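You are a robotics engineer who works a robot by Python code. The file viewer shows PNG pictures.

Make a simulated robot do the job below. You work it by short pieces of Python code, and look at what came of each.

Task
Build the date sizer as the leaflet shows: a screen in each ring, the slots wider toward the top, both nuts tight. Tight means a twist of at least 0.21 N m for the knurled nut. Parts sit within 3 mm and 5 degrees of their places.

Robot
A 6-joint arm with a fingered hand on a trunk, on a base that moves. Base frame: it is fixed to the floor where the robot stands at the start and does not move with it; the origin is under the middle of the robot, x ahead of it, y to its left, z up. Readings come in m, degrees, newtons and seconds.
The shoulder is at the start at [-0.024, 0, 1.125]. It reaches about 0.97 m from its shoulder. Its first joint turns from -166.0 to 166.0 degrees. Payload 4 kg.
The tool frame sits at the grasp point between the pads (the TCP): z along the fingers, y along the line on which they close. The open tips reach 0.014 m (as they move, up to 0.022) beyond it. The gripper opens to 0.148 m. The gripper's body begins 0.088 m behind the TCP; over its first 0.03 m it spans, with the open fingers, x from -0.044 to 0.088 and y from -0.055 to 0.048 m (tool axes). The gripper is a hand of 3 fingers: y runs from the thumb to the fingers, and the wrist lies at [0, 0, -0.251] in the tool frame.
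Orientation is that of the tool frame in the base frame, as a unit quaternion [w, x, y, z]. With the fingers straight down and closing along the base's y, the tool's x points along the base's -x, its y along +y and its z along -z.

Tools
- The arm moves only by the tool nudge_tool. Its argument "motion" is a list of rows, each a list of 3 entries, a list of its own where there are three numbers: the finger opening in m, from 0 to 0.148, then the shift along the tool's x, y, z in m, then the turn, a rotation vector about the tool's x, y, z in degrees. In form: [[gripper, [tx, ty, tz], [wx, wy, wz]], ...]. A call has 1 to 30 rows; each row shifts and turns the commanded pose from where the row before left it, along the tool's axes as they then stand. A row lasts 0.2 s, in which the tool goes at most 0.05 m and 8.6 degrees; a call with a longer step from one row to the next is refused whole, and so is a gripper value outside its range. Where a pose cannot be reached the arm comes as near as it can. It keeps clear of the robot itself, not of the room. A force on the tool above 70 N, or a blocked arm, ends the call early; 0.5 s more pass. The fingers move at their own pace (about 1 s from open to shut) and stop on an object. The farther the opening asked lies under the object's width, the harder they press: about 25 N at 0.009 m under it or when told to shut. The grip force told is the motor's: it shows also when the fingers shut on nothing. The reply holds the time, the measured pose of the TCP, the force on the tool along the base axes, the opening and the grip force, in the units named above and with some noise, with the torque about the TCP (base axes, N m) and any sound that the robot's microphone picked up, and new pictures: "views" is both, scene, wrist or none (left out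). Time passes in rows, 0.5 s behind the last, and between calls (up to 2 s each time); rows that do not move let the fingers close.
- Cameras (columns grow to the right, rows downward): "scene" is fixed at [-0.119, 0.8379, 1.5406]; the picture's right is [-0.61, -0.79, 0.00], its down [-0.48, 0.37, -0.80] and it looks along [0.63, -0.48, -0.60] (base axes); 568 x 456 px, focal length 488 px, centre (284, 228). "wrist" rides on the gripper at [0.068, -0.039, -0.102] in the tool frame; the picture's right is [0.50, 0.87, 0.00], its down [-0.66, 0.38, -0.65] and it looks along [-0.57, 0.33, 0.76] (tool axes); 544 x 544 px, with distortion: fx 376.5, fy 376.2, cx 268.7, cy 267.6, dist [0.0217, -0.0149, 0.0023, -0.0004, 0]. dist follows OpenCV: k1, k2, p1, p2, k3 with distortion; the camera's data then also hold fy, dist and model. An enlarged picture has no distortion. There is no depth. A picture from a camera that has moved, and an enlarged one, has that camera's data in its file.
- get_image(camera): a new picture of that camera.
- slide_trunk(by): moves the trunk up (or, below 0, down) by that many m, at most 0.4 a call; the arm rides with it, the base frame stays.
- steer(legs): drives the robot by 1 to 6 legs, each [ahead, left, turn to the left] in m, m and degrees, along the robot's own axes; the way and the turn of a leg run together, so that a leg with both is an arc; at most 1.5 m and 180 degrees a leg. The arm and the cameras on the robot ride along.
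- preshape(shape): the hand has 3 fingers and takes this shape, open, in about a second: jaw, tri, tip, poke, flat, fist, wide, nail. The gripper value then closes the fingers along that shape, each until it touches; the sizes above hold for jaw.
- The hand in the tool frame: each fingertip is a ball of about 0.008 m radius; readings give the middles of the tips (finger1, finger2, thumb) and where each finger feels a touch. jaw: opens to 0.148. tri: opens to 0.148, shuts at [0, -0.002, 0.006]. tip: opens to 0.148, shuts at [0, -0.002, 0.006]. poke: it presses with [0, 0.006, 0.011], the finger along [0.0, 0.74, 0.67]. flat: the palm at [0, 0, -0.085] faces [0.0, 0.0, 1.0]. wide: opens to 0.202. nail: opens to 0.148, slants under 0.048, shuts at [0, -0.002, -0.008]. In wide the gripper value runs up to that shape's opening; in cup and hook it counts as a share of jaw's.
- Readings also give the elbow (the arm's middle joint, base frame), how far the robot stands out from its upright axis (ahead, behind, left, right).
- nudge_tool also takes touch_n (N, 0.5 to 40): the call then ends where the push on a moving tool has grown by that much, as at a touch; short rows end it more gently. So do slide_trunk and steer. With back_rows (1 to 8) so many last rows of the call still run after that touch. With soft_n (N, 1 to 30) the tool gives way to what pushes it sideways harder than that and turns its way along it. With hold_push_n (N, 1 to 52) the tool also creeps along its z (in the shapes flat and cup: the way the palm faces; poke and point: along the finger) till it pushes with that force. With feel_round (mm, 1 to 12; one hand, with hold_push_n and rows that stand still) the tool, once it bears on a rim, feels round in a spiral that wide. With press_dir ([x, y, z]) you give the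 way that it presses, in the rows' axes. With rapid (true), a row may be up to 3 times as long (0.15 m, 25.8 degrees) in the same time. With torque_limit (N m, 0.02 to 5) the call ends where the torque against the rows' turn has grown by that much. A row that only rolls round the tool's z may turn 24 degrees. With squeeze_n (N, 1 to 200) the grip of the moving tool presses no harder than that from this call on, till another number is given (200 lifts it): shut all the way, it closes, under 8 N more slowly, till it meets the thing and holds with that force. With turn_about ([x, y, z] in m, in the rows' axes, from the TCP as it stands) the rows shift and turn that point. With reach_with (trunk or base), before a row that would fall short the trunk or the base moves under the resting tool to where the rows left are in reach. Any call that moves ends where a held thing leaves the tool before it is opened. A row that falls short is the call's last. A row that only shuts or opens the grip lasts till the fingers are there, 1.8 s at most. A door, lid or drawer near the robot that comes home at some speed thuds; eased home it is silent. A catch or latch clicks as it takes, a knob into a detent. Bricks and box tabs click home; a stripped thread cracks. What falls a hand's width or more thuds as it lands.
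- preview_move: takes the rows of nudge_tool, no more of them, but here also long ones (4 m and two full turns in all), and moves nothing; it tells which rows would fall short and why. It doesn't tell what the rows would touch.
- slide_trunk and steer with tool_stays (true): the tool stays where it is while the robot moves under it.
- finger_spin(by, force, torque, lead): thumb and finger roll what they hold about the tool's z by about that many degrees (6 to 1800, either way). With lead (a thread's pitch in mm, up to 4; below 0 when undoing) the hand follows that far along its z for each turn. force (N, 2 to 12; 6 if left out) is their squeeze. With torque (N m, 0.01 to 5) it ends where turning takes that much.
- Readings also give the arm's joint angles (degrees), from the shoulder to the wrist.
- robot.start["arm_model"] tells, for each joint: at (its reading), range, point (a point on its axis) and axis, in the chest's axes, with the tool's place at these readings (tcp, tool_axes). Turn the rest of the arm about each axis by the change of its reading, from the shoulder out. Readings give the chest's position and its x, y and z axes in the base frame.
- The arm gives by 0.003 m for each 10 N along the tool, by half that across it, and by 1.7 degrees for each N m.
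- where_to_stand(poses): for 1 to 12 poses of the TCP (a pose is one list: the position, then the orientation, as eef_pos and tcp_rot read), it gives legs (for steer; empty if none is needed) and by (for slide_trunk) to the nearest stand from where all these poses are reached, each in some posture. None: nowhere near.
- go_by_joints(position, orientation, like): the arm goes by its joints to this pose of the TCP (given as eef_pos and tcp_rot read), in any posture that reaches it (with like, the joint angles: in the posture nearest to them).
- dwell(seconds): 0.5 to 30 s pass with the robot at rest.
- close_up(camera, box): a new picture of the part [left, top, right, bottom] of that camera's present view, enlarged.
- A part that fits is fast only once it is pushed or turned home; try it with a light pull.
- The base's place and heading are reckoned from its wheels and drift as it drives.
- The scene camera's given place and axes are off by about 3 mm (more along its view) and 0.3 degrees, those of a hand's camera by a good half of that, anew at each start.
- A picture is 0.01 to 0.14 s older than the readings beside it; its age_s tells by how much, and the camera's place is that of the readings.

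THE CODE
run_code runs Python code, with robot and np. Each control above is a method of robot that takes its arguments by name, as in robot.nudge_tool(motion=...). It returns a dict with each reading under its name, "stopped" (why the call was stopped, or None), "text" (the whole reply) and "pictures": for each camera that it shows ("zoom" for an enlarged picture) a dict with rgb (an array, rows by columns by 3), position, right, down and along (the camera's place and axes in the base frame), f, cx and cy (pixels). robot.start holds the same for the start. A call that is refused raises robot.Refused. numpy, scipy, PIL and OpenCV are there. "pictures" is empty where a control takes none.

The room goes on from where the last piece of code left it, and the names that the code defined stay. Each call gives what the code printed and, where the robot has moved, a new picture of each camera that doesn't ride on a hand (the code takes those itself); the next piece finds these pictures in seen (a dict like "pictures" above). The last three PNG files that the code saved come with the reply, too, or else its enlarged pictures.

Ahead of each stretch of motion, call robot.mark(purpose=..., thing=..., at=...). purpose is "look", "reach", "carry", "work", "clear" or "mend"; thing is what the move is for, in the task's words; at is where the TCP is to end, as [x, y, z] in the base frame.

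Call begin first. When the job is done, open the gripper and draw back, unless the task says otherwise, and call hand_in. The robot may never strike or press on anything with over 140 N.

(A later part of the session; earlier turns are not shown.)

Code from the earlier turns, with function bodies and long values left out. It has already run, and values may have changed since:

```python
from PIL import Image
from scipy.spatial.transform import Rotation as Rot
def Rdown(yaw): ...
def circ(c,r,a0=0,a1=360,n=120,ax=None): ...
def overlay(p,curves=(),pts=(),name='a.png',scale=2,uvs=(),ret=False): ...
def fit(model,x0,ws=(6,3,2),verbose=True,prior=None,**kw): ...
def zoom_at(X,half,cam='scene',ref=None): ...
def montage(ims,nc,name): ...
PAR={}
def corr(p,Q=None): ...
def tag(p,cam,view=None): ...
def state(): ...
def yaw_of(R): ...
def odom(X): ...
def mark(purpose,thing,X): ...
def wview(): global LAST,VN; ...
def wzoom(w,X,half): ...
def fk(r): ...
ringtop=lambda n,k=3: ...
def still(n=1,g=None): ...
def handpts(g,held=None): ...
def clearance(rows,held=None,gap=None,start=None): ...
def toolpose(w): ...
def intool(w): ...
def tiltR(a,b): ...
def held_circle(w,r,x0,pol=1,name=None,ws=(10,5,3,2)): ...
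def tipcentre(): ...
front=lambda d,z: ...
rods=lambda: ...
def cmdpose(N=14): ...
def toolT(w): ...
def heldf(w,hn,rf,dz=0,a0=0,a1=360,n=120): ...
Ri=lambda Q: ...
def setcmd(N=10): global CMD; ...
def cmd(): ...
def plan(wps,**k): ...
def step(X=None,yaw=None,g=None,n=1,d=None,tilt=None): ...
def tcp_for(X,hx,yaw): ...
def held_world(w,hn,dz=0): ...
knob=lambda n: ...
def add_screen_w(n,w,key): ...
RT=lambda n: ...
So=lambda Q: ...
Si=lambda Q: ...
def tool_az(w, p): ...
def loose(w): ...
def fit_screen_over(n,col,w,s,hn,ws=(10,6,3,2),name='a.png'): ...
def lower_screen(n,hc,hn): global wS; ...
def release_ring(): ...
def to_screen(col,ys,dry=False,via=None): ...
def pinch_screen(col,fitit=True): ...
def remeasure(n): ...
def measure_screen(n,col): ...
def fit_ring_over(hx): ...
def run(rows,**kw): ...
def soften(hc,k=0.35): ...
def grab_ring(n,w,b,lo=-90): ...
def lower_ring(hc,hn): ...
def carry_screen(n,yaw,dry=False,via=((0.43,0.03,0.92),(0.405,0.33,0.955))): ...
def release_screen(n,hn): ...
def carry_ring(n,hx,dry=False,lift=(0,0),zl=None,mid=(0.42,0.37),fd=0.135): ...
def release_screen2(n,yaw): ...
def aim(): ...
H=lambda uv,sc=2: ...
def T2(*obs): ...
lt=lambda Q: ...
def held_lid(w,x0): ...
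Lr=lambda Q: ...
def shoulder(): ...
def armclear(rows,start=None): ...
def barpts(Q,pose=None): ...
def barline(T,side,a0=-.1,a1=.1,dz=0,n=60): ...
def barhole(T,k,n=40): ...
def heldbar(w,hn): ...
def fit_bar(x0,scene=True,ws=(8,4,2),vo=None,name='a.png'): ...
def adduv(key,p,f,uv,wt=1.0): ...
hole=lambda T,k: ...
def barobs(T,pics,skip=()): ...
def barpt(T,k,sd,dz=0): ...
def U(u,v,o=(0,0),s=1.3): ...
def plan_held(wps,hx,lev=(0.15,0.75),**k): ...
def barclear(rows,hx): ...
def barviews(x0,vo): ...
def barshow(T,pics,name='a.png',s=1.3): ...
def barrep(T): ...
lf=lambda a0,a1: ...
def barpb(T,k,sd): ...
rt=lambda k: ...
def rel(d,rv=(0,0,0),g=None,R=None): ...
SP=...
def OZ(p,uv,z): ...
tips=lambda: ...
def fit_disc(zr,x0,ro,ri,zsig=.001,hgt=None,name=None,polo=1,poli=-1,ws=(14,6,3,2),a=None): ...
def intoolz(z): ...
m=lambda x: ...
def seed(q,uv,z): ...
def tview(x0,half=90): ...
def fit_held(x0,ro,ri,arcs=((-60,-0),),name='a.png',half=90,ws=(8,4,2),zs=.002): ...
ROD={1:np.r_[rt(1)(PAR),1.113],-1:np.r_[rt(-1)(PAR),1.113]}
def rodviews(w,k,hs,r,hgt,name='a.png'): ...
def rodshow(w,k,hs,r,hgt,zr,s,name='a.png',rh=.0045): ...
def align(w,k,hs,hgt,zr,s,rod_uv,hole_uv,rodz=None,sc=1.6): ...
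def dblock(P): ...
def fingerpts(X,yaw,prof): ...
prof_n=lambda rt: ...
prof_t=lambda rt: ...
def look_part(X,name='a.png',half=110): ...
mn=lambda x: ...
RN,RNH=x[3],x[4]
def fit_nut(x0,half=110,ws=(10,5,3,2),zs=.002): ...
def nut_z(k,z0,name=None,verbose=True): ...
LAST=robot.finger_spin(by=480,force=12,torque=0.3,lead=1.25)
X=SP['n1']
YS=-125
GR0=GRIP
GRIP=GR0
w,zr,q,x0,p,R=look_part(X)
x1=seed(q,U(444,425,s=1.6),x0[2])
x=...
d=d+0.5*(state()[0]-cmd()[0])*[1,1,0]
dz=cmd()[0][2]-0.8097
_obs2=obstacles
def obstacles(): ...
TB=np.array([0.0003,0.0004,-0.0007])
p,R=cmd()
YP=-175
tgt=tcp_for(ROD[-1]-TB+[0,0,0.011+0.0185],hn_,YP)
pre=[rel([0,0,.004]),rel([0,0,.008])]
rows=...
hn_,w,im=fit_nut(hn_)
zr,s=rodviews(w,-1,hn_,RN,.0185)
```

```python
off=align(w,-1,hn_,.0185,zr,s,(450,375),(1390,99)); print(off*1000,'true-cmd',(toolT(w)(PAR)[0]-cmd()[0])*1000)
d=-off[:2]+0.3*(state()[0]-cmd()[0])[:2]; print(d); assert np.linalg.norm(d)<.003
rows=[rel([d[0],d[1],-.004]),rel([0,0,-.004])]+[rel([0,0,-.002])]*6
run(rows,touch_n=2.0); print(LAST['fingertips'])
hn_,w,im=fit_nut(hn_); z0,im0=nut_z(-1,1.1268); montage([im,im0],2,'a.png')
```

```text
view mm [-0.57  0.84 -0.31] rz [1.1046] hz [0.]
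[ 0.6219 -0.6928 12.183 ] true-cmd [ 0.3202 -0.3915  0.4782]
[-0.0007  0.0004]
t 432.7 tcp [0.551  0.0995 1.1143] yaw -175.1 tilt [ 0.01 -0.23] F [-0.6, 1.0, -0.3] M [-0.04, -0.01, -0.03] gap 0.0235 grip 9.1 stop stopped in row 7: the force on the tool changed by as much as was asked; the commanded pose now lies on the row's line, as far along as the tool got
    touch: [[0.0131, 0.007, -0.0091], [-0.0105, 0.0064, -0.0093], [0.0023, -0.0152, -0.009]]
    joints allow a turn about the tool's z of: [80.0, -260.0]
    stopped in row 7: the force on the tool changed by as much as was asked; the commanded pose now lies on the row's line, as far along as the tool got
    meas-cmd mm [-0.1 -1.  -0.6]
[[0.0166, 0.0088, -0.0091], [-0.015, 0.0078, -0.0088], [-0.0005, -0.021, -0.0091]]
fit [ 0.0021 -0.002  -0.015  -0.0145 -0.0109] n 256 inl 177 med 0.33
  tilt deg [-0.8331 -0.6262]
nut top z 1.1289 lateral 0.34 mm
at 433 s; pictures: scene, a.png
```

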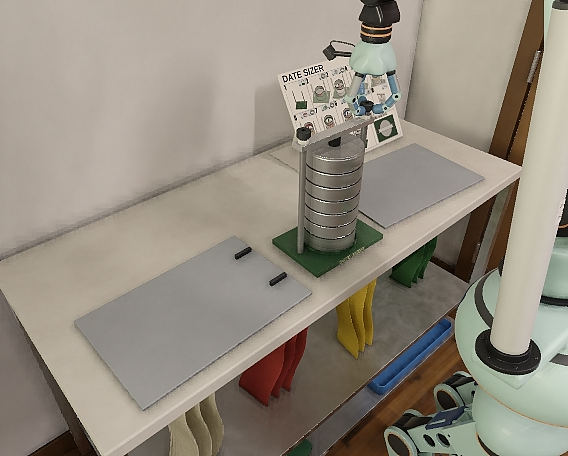

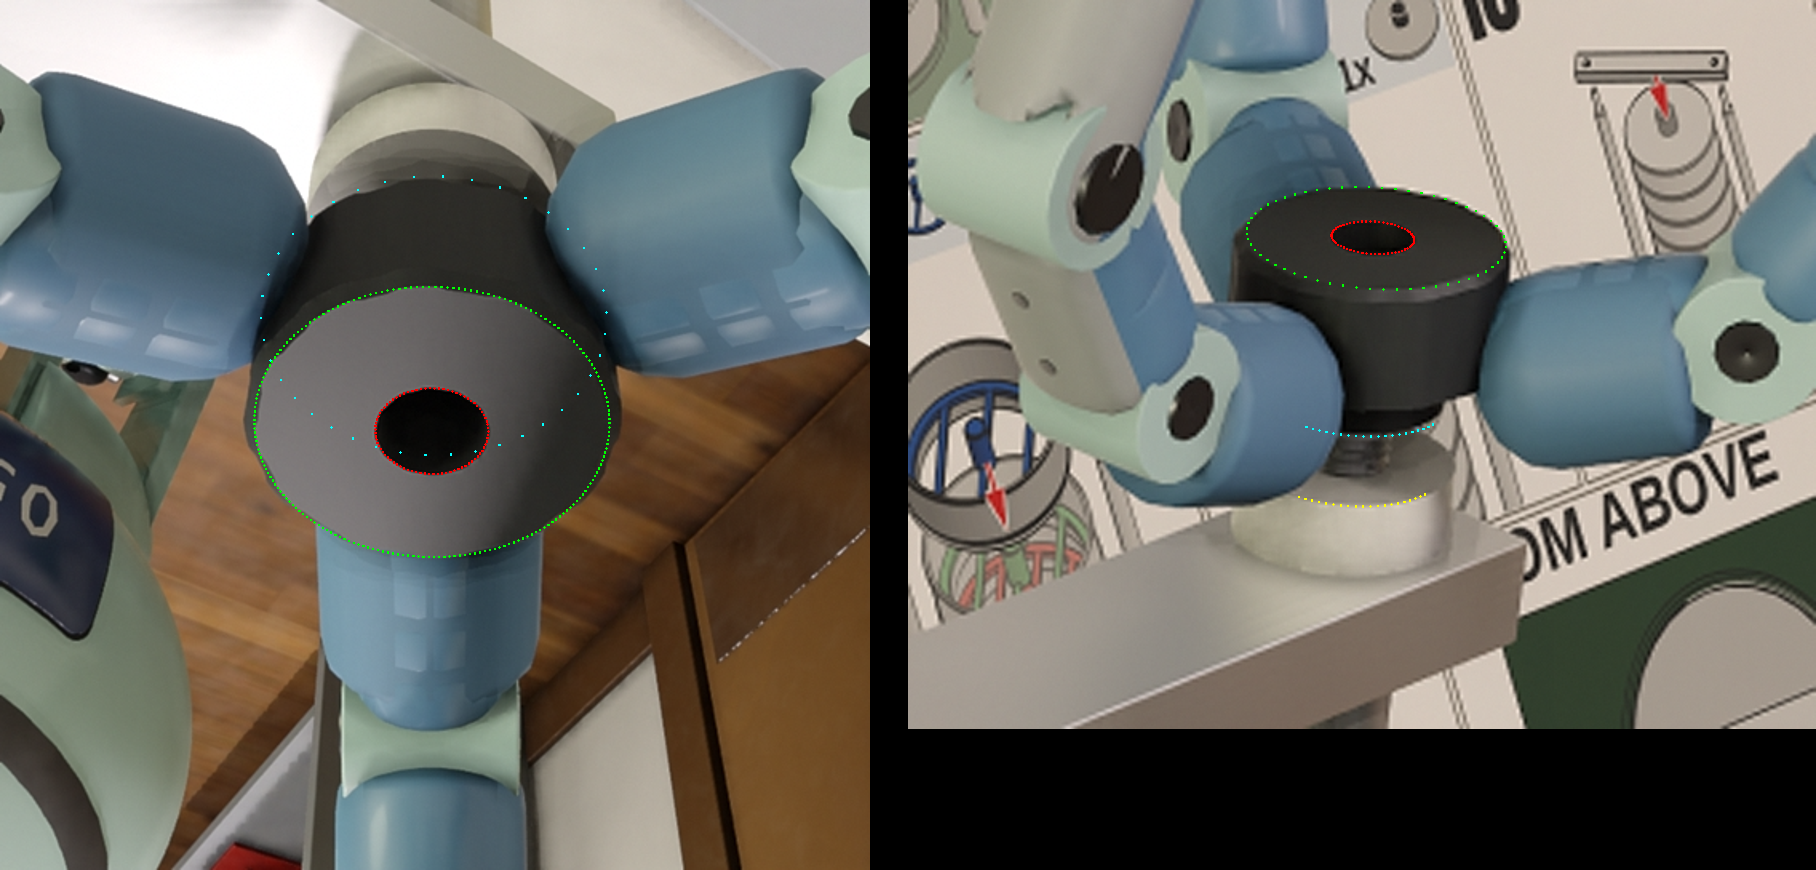

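```python
run([rel([-.0001,0,-.001])]+[rel([0,0,-.001])]*4,touch_n=3.5); print(LAST['fingertips'])
hn_,w,im=fit_nut(hn_); z0,im0=nut_z(-1,1.1272); montage([im,im0],2,'a.png')
```

```text
t 434.4 tcp [0.5512 0.1007 1.1119] yaw -175.1 tilt [ 0.01 -0.23] F [-0.6, 0.3, 1.8] M [-0.02, -0.01, 0.02] gap 0.0241 grip 9.6 stop stopped in row 5: the force on the tool changed by as much as was asked; the commanded pose now lies on the row's line, as far along as the tool got
    touch: [[0.0125, 0.0067, -0.0086], [-0.01, 0.0056, -0.0089], [0.0025, -0.0148, -0.0098]]
    joints allow a turn about the tool's z of: [80.0, -260.0]
    stopped in row 5: the force on the tool changed by as much as was asked; the commanded pose now lies on the row's line, as far along as the tool got
    meas-cmd mm [0.2 0.  0.5]
[[0.0172, 0.0091, -0.0089], [-0.015, 0.0078, -0.0088], [-0.0002, -0.0198, -0.0089]]
fit [ 0.002  -0.0019 -0.0155 -0.003  -0.0009] n 258 inl 180 med 0.31
  tilt deg [-0.1712 -0.0505]
nut top z 1.1267 lateral 0.15 mm
at 434 s; pictures: scene, a.png
```

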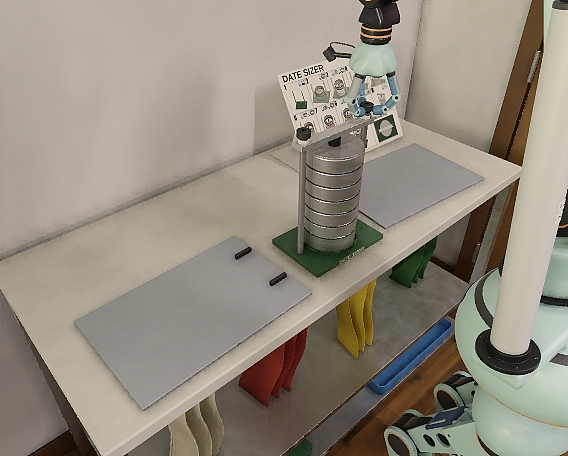

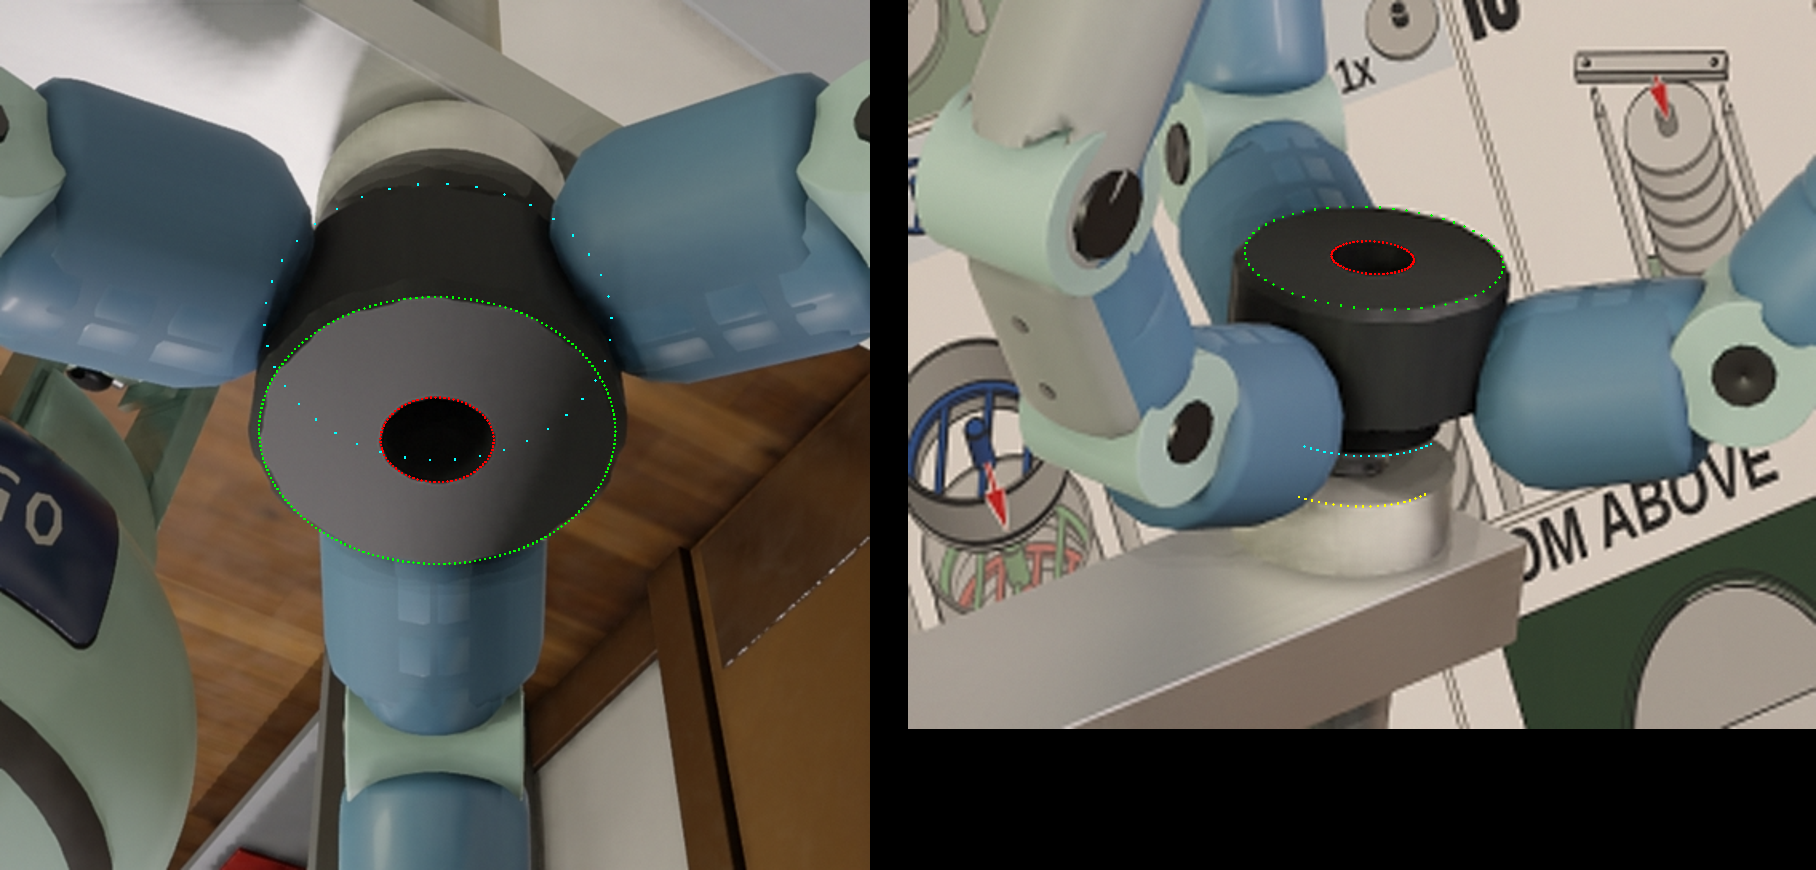

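```python
mark('work','knurled nut',state()[0]-[0,0,.005])
LAST=robot.finger_spin(by=480,force=6,torque=0.1,lead=1.25); print(LAST['text']); GRIP=LAST['finger_gap']; setcmd()
z1_,im1=nut_z(-1,z0-0.0016)
w=wview(); p,R=toolT(w)(PAR); hn_,w,im=fit_nut(np.r_[0.0005,-0.0015,p[2]-z1_,0,0],ws=(20,10,4,2)); montage([im,im1],2,'a.png')
```

```text
time: 470.9
eef_pos: [0.5483, 0.0999, 1.109]
tcp_rot: [-0.004, 0.844, 0.536, -0.005]
contact_force: [0.1, 0.5, 0.3]
mean force: [0.01, -0.12, 0.06]
moment: [-0.01, 0.0, 0.01]
finger_gap: 0.0341
grasp_force: 0.0
shape: nail
fingertips: [[0.0218, 0.0126, -0.0089], [-0.0223, 0.0131, -0.0088], [-0.0005, -0.0262, -0.0088]]
joint angles: [-2.8, 3.7, 0.0, 106.1, -0.4, 63.2, 27.8]
elbow: [0.2308, 0.0859, 1.4854]
trunk travel left (down, up): [-0.275, 0.042]
robot x, y, heading: [0.1432, 0.0817, -0.1]
stands out: [0.475, 0.278, 0.339, 0.26]
chest position: [0.0883, 0.0826, 1.1297]
chest axes: [[0.9912, -0.0045, -0.1322], [0.0045, 1.0, 0.0], [0.1322, -0.0006, 0.9912]]
fingers rolled: 480.0
strokes: 4
nut top z 1.1250 lateral -0.00 mm
fit [ 0.0049 -0.0034 -0.0207 -0.0099  0.0028] n 209 inl 105 med 0.68
  tilt deg [-0.5662  0.1617]
at 471 s; pictures: scene, a.png
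```

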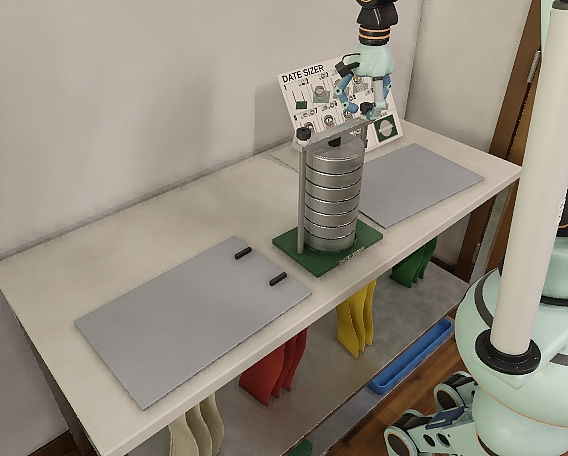

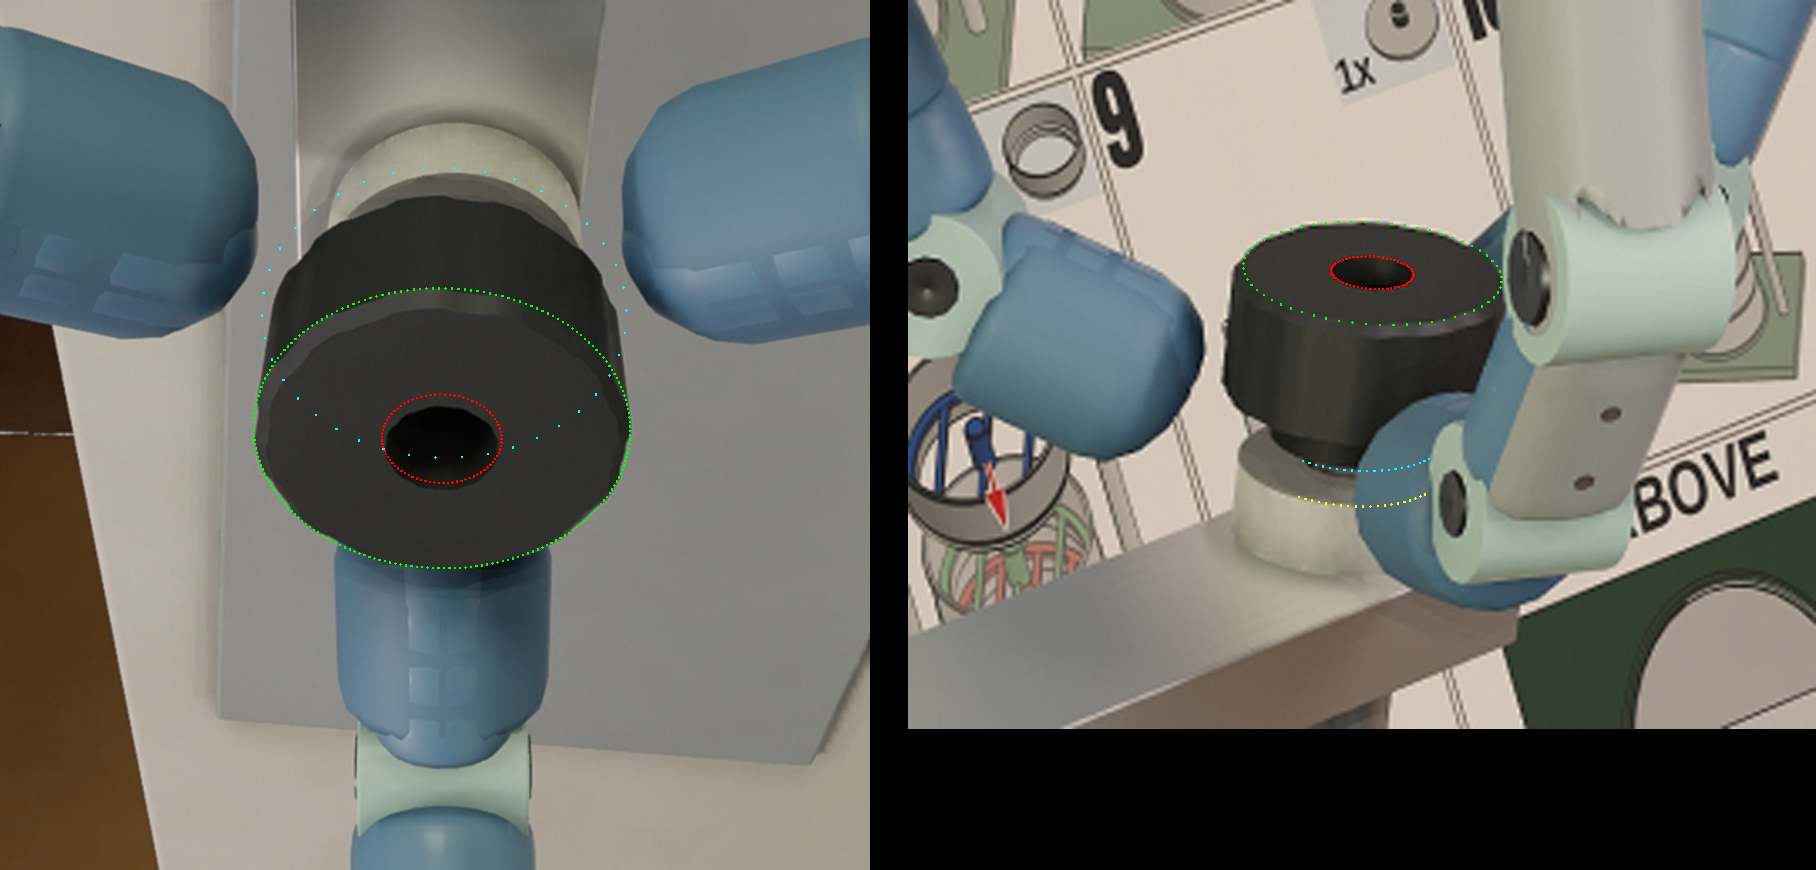

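```python
LAST=robot.finger_spin(by=1080,force=10,torque=0.12,lead=1.25); print(LAST['text']); GRIP=LAST['finger_gap']; setcmd()
z2_,im2=nut_z(-1,1.1217); w=wview(); zr=wzoom(w,ROD[-1],110)
montage([im2,overlay(corr(zr),[],scale=1.34,ret=True)],2,'a.png')
```

```text
time: 531.4
eef_pos: [0.5493, 0.0993, 1.1021]
tcp_rot: [0.003, 0.883, -0.468, -0.01]
contact_force: [0.6, 0.5, 0.1]
mean force: [-0.1, 0.09, -1.36]
moment: [0.0, -0.01, 0.0]
finger_gap: 0.0335
grasp_force: 0.0
shape: nail
fingertips: [[0.0219, 0.0114, -0.0074], [-0.0223, 0.0131, -0.0088], [0.0005, -0.0252, -0.0073]]
joint angles: [-2.7, 4.4, 0.0, 106.5, -0.2, 62.7, 148.3]
elbow: [0.2295, 0.0837, 1.487]
trunk travel left (down, up): [-0.275, 0.042]
robot x, y, heading: [0.1432, 0.0817, -0.1]
stands out: [0.509, 0.278, 0.339, 0.26]
chest position: [0.0883, 0.0826, 1.1297]
chest axes: [[0.9912, -0.0045, -0.1322], [0.0045, 1.0, 0.0], [0.1322, -0.0006, 0.9912]]
fingers rolled: 1020.0
strokes: 7
nut top z 1.1216 lateral 0.01 mm
at 531 s; pictures: scene, a.png
```

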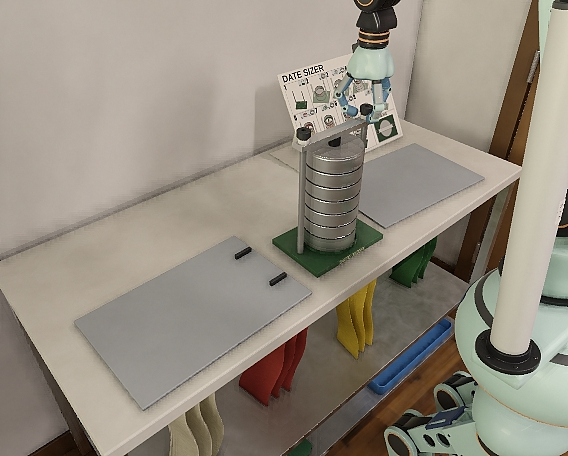

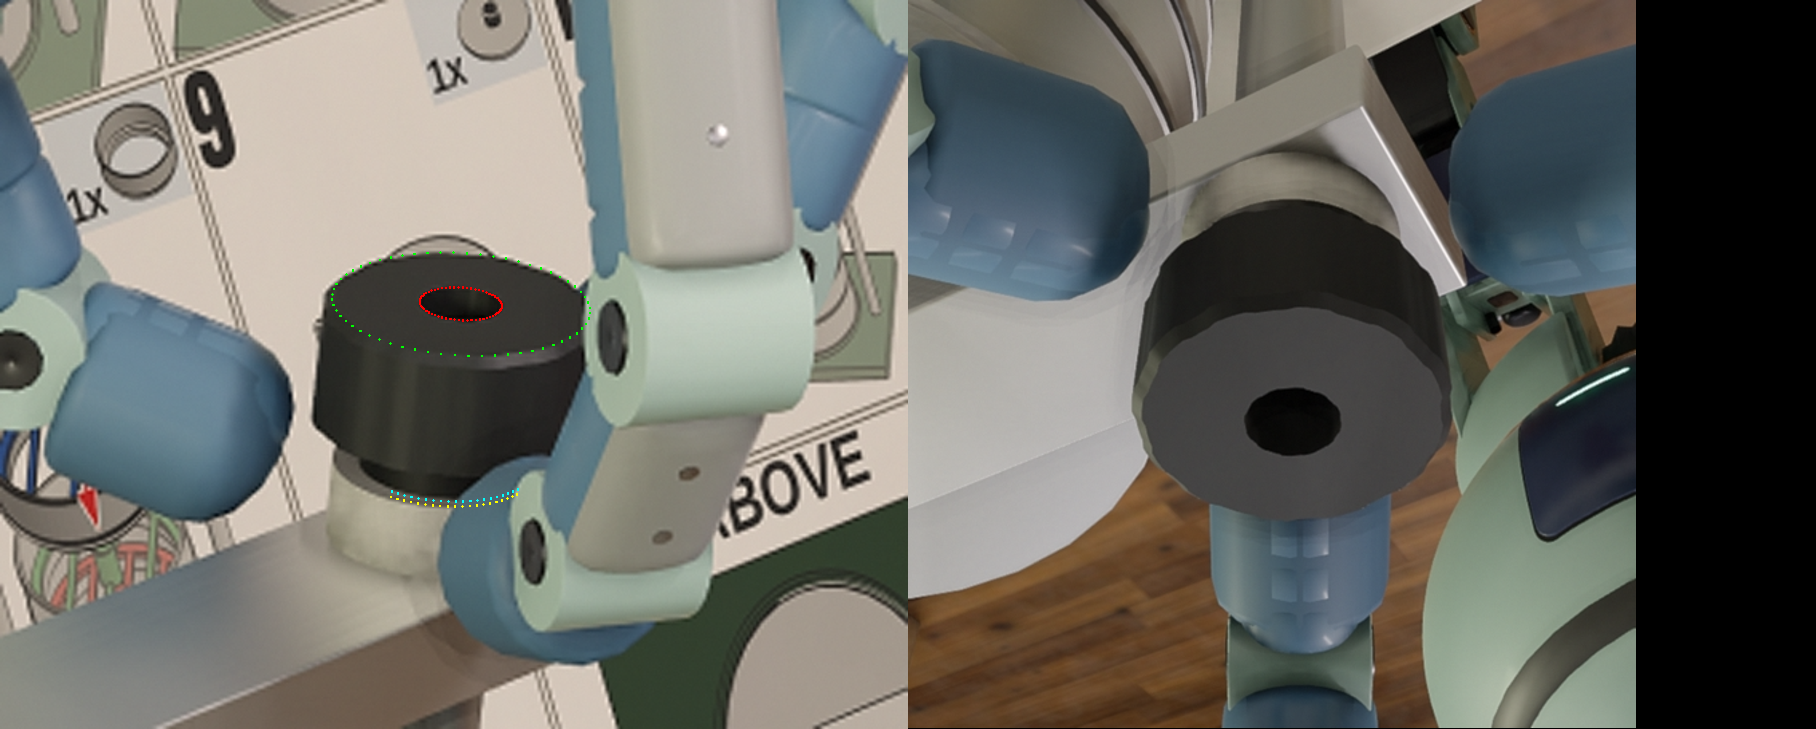

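```python
p,R=toolT(w)(PAR); q=intool(zr); x1=seed(q,U(1293,422,(908,0),1.34),p[2]-1.1216)
hn_,w,im=fit_nut(np.r_[x1,0,0],ws=(4,3,2)); e1=R@np.r_[hn_[:2]-[0.0003,-0.001],0]; print('nut in tool',hn_[:3],'ecc world',e1,'meas-cmd',state()[0]-cmd()[0])
pc,Rc=cmd(); tilt=Rot.from_matrix(Rdown(yaw_of(Rc))@Rc.T).as_rotvec(degrees=True); print('tilt to undo',tilt,yaw_of(Rc),pc)
```

```text
fit [-0.0004 -0.0009 -0.0198  0.011   0.0164] n 264 inl 179 med 0.35
  tilt deg [0.628  0.9419]
nut in tool [-0.0004 -0.0009 -0.0198] ecc world [-0.0005  0.0005  0.    ] meas-cmd [ 0.0008 -0.0007 -0.0006]
tilt to undo [-0.073  -0.9628 -0.004 ] 124.30312681518252 [0.5512 0.1016 1.1027]
at 531 s; pictures: 977_zoom.png
```

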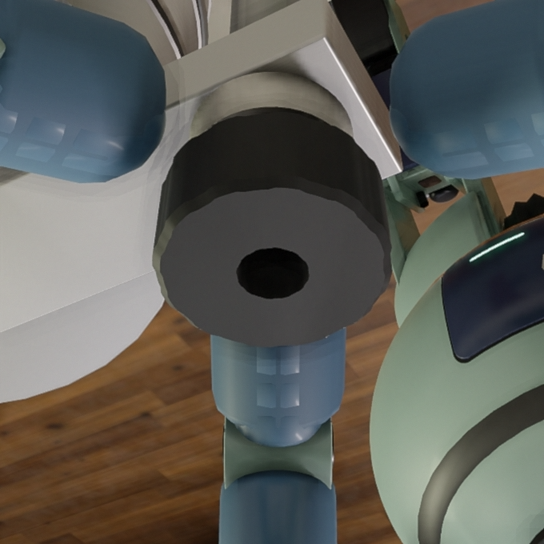

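```python
pc,Rc=cmd()
Rn=Rdown(yaw_of(Rc)+6)
r0=[0.040,[float(x) for x in Rc.T@np.array([0,0,.004])],[float(x) for x in Rot.from_matrix(Rc.T@Rn).as_rotvec(degrees=True)]]
rows=[r0]+[[0.040,[0,0,0],[0,0,-a]] for a in(14,22,23.5,23.5,23.5,23.5,23.5,23.5,22,14,6)]
print(robot.preview_move(motion=rows)['text'])
run(rows+still(3,0.0),squeeze_n=25); print(LAST['fingertips'],LAST['joint angles'])
run([[0.0,[0,0,0],[0,0,3.0]] for _ in range(28)]+still(2),torque_limit=0.3); print(LAST['joint angles'])
z2_,im2=nut_z(-1,1.1215); im2.save('a.png')
```

```text
every row is in reach
fingertips at the last pose, as now bent (base frame): [[0.529, 0.116, 1.115], [0.573, 0.109, 1.115], [0.544, 0.075, 1.115]]
t 535.8 tcp [0.5515 0.1031 1.1055] yaw -10.6 tilt [-0.01 -0.11] F [-0.8, 1.4, -0.8] M [-0.01, 0.0, 0.07] gap 0.0228 grip 24.7 stop None
    mean force: [-0.53, 1.3, 0.14]
    touch: [[0.0111, 0.0066, -0.0088], [-0.0128, 0.0071, -0.0089], [-0.0009, -0.0133, -0.0109]]
    joints allow a turn about the tool's z of: [240.0, -90.0]
    meas-cmd mm [ 0.2  1.5 -1.2]
[[0.0166, 0.0081, -0.0091], [-0.0173, 0.0096, -0.0092], [-0.0003, -0.0179, -0.0103]] [-2.9, 3.3, 0.0, 107.2, -0.5, 61.8, -76.4]
t 543.4 tcp [0.5541 0.101  1.1054] yaw -72.0 tilt [-0.14  0.39] F [1.5, 2.3, 0.5] M [0.02, 0.07, 0.28] gap 0.0224 grip 25.3 stop stopped in row 22: the torque grew by the amount asked; the commanded pose is now the measured one
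    touch: [[0.0112, 0.0064, -0.0098], [-0.0115, 0.0062, -0.0094], [0.0011, -0.0147, -0.0088]]
    joints allow a turn about the tool's z of: [180.0, -150.0]
    stopped in row 22: the torque grew by the amount asked; the commanded pose is now the measured one
    meas-cmd mm [ 1.6 -0.9 -0.8]
[-2.9, 3.9, 0.0, 106.4, -0.5, 62.4, -15.0]
nut top z 1.1214 lateral -0.00 mm
at 543 s; pictures: scene, a.png
```

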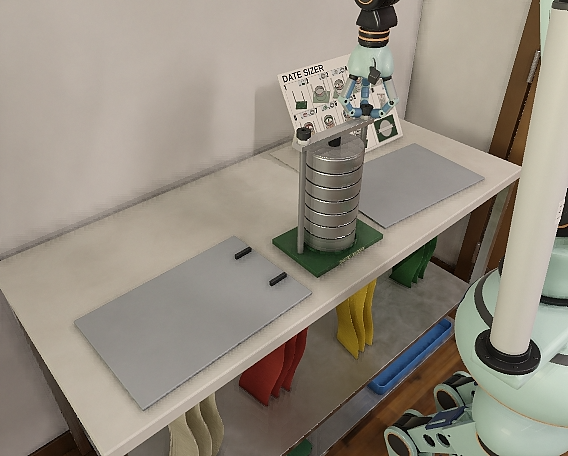

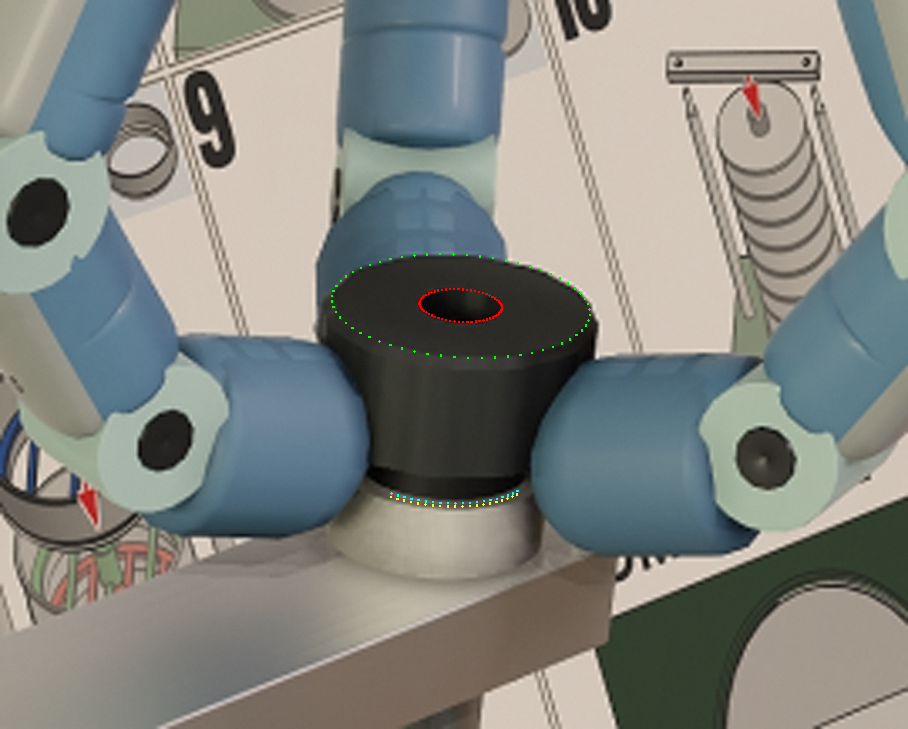

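```python
p,R=cmd(); y=yaw_of(R)
end=np.array([0.43,0.07,1.21])
GR0=GRIP; GRIP=0.044
rows=plan([(np.r_[p[:2],1.175],y,0.044),(end,y,0.09)],blend=[0.04]); GRIP=GR0
print(len(rows),clearance(rows[2:],start=(p+[0,0,-rows[0][1][2]-rows[1][1][2]],R)),armclear(rows),robot.preview_move(motion=rows)['text'])
assert robot.preview_move(motion=rows)['text'].startswith('every row')
mark('clear','knurled nut',end)
run(still(1,0.044)+rows)
zL,imL=nut_z(1,1.1214); zR,imR=nut_z(-1,1.1214); montage([imL,imR],2,'a.png')
s=tag(zoom_at(np.r_[PAR['base'][:2],0.975],85),'scene')
Image.fromarray(np.asarray(s['rgb']).astype(np.uint8)).resize((1420,1140),Image.LANCZOS).save('b.png')
```

```text
9 {'rodR': 0.018, 'topbar': 0.026} 0.207 every row is in reach
fingertips at the last pose, as now bent (base frame): [[0.432, 0.085, 1.219], [0.441, 0.058, 1.219], [0.409, 0.063, 1.219]]
t 546.5 tcp [0.431  0.0701 1.2092] yaw -72.5 tilt [-0.16 -0.02] F [-0.2, 0.1, 0.7] M [-0.01, -0.01, 0.0] gap 0.0885 grip 0.1 stop None
    joints allow a turn about the tool's z of: [190.0, -150.0]
    meas-cmd mm [ 1.   0.1 -0.8]
nut top z 1.1217 lateral 0.05 mm
nut top z 1.1216 lateral 0.00 mm
at 546 s; pictures: scene, a.png, b.png
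```

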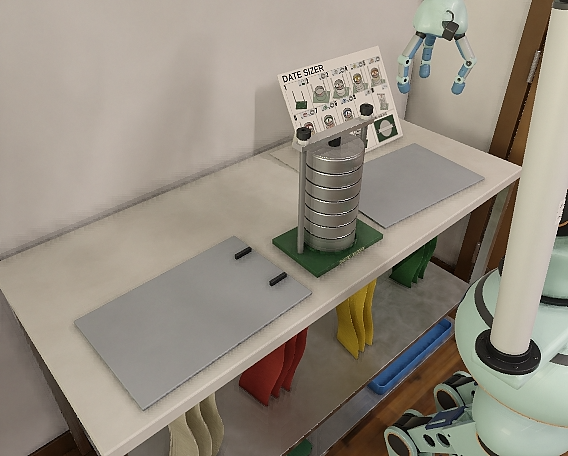

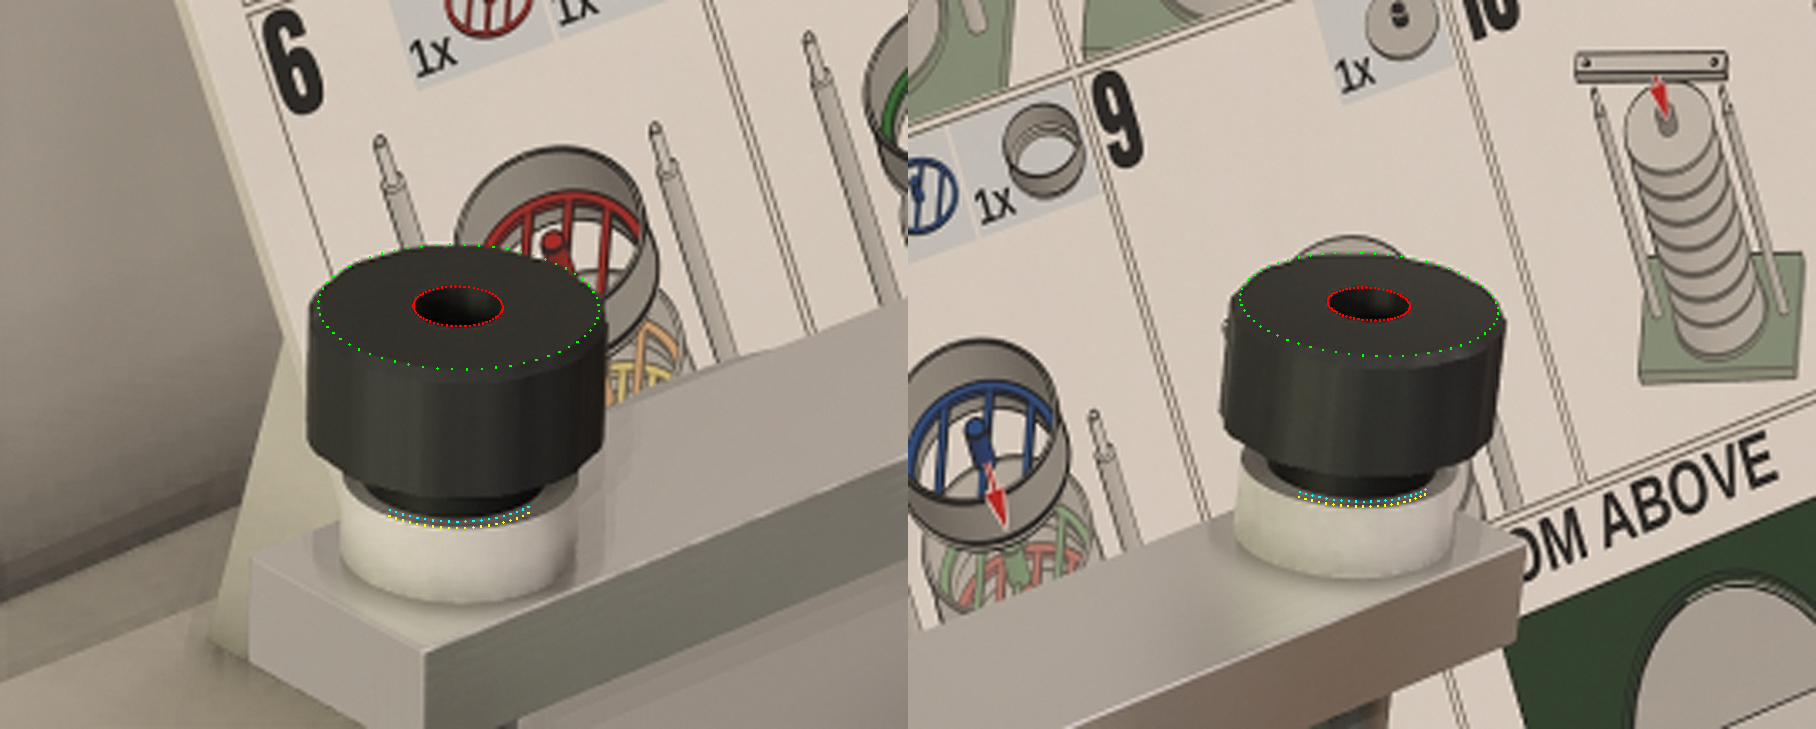

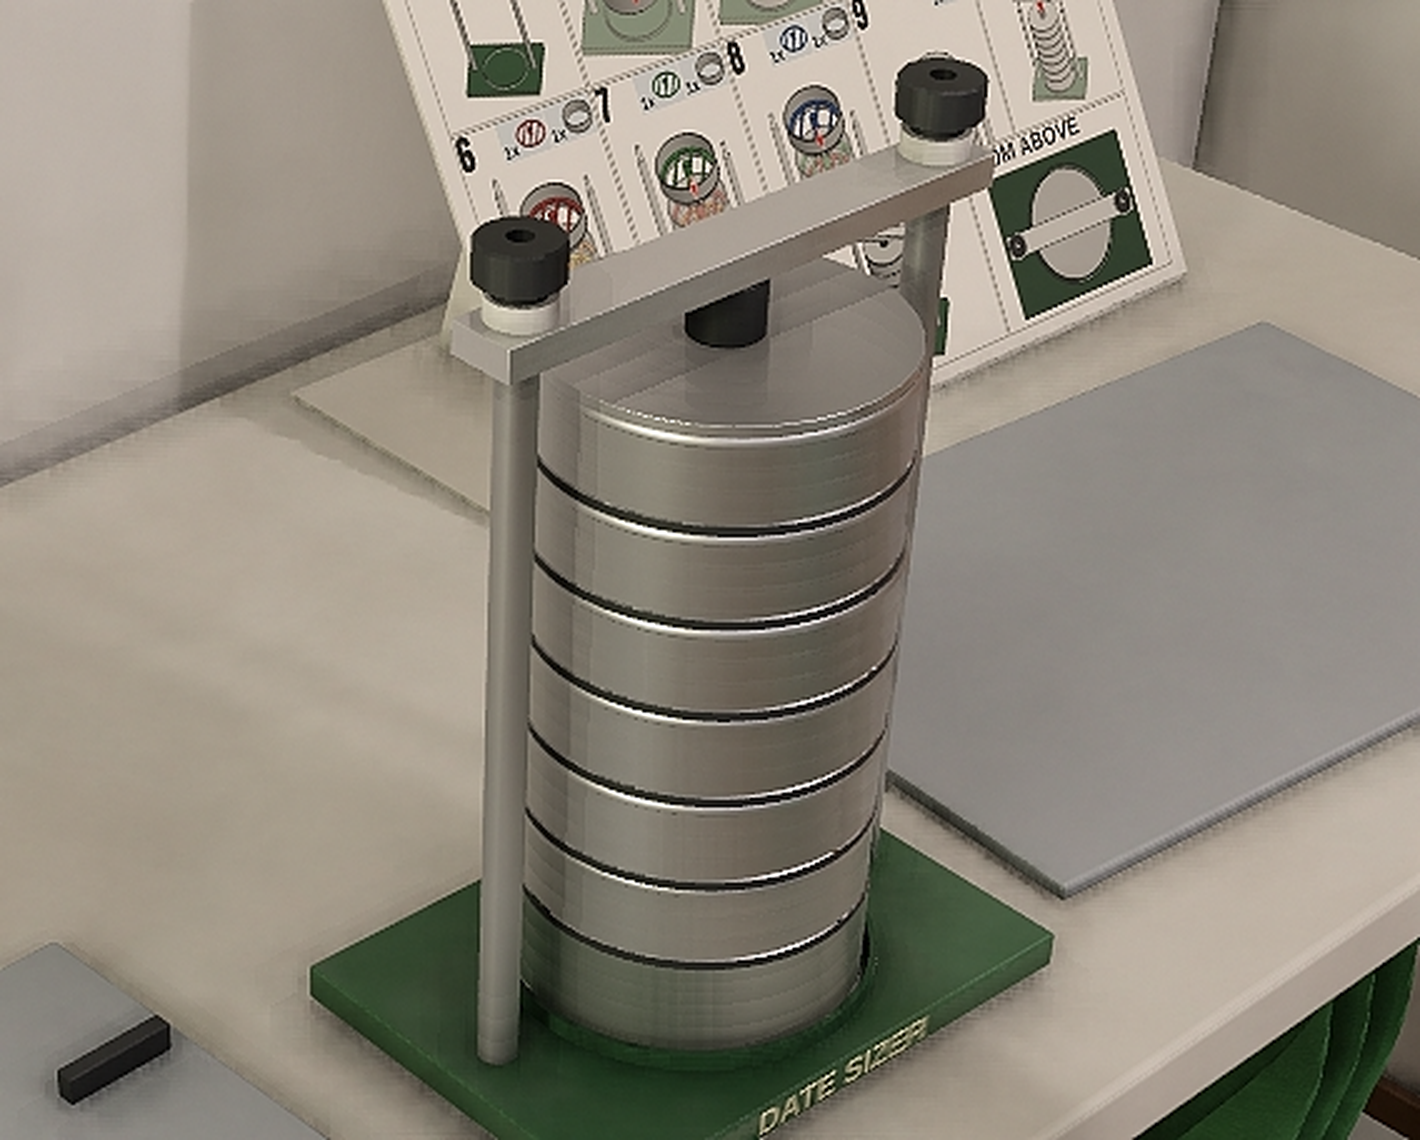

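```python
from PIL import ImageEnhance, ImageOps
def en(im,box): 
    a=np.asarray(im.crop(box)).astype(float); a=np.clip((a/255)**0.7*2.2*255-40,0,255).astype(np.uint8); return Image.fromarray(a).resize(((box[2]-box[0])*3//1,(box[3]-box[1])*3//1),Image.BICUBIC)
bx=(305,235,605,515)
montage([en(im2,bx),en(imR,bx)],2,'a.png')
# the stack against the base's axis
s=tag(zoom_at(np.r_[PAR['base'][:2],1.062],34),'scene'); pc=corr(s)
x,E=fit(lambda x:[(pc,circ(np.r_[x[:2],1.062],.0624,-95,-30,40),0),(pc,circ(np.r_[x[:2],1.062],.0624,110,215,80),0)],PAR['lidn'][:2],ws=(3,2))
print('lid centre - base axis mm',(x-(ROD[1][:2]+ROD[-1][:2])/2)*1000)
now=robot.get_image(camera='scene')['pictures']['scene']
montage([Image.fromarray(np.asarray(p_['rgb']).astype(np.uint8)).resize((908,729),Image.LANCZOS) for p_ in (robot.start['pictures']['scene'],now)],2,'b.png')
```

```text
fit [0.5494 0.1933] n 93 inl 56 med 0.53
lid centre - base axis mm [0.0165 1.0765]
at 546 s; pictures: a.png, b.png
```

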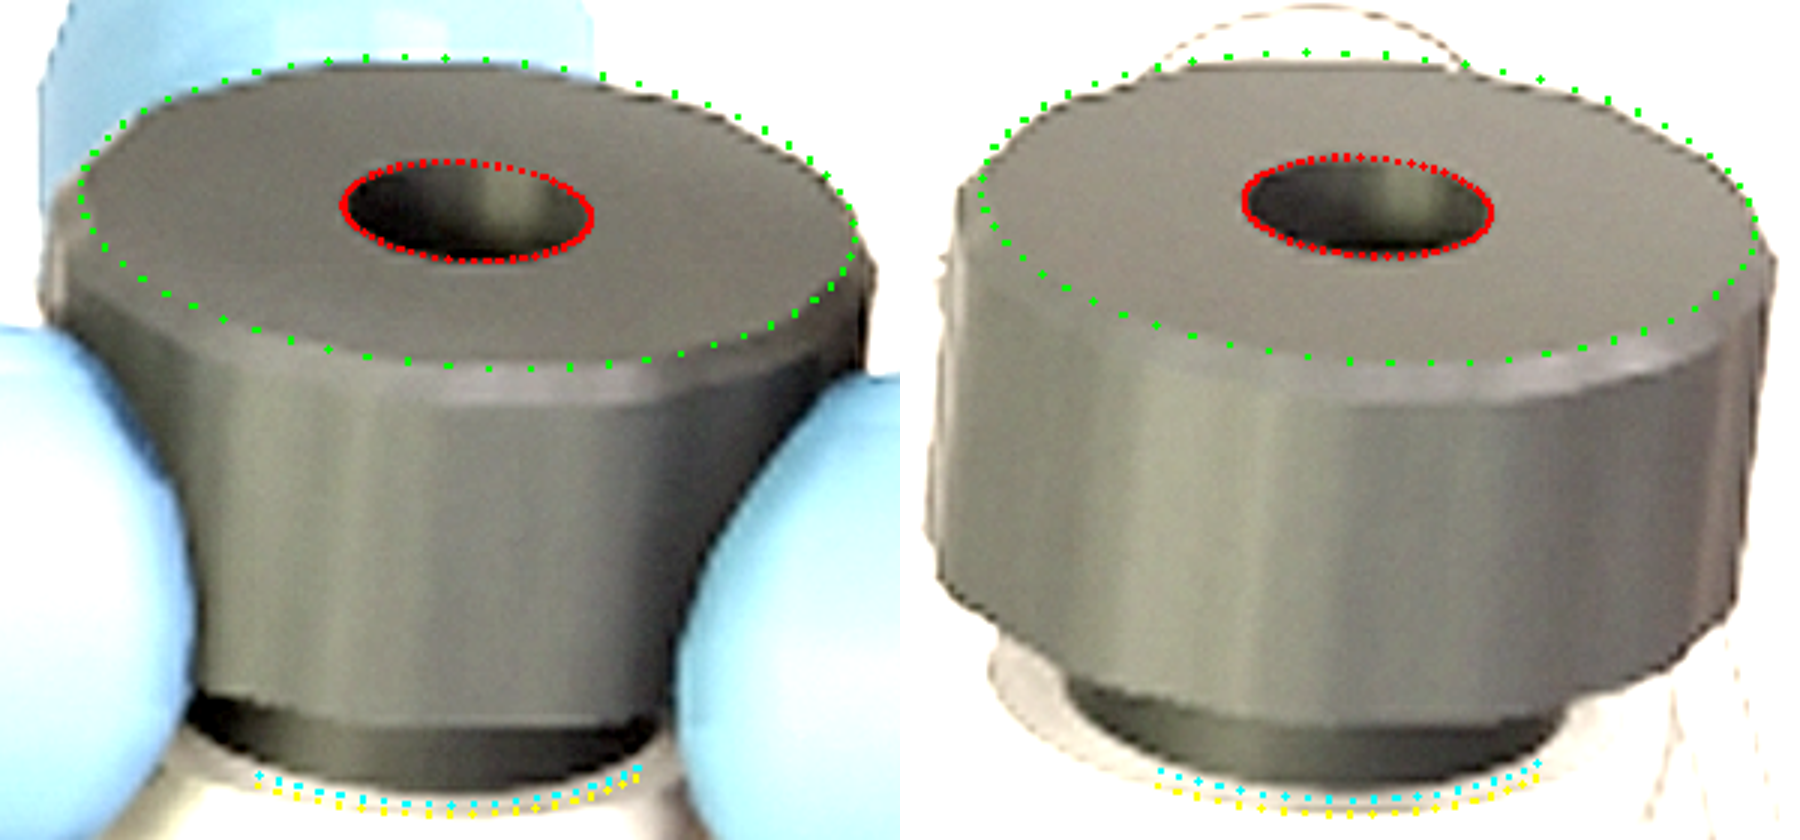

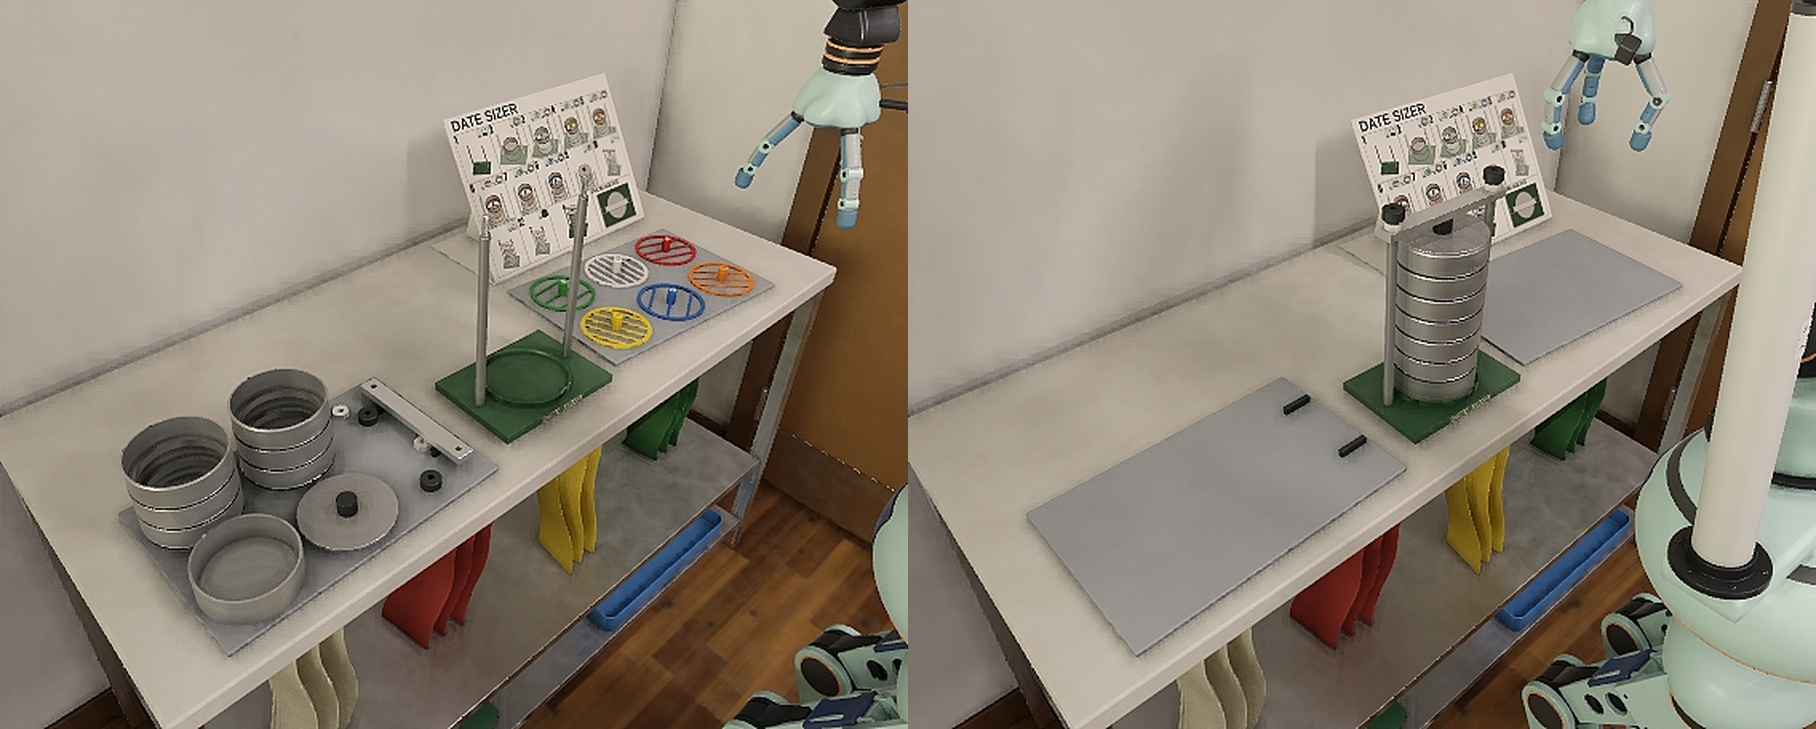

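Request:
hand_in()

```text
Handed in.
```

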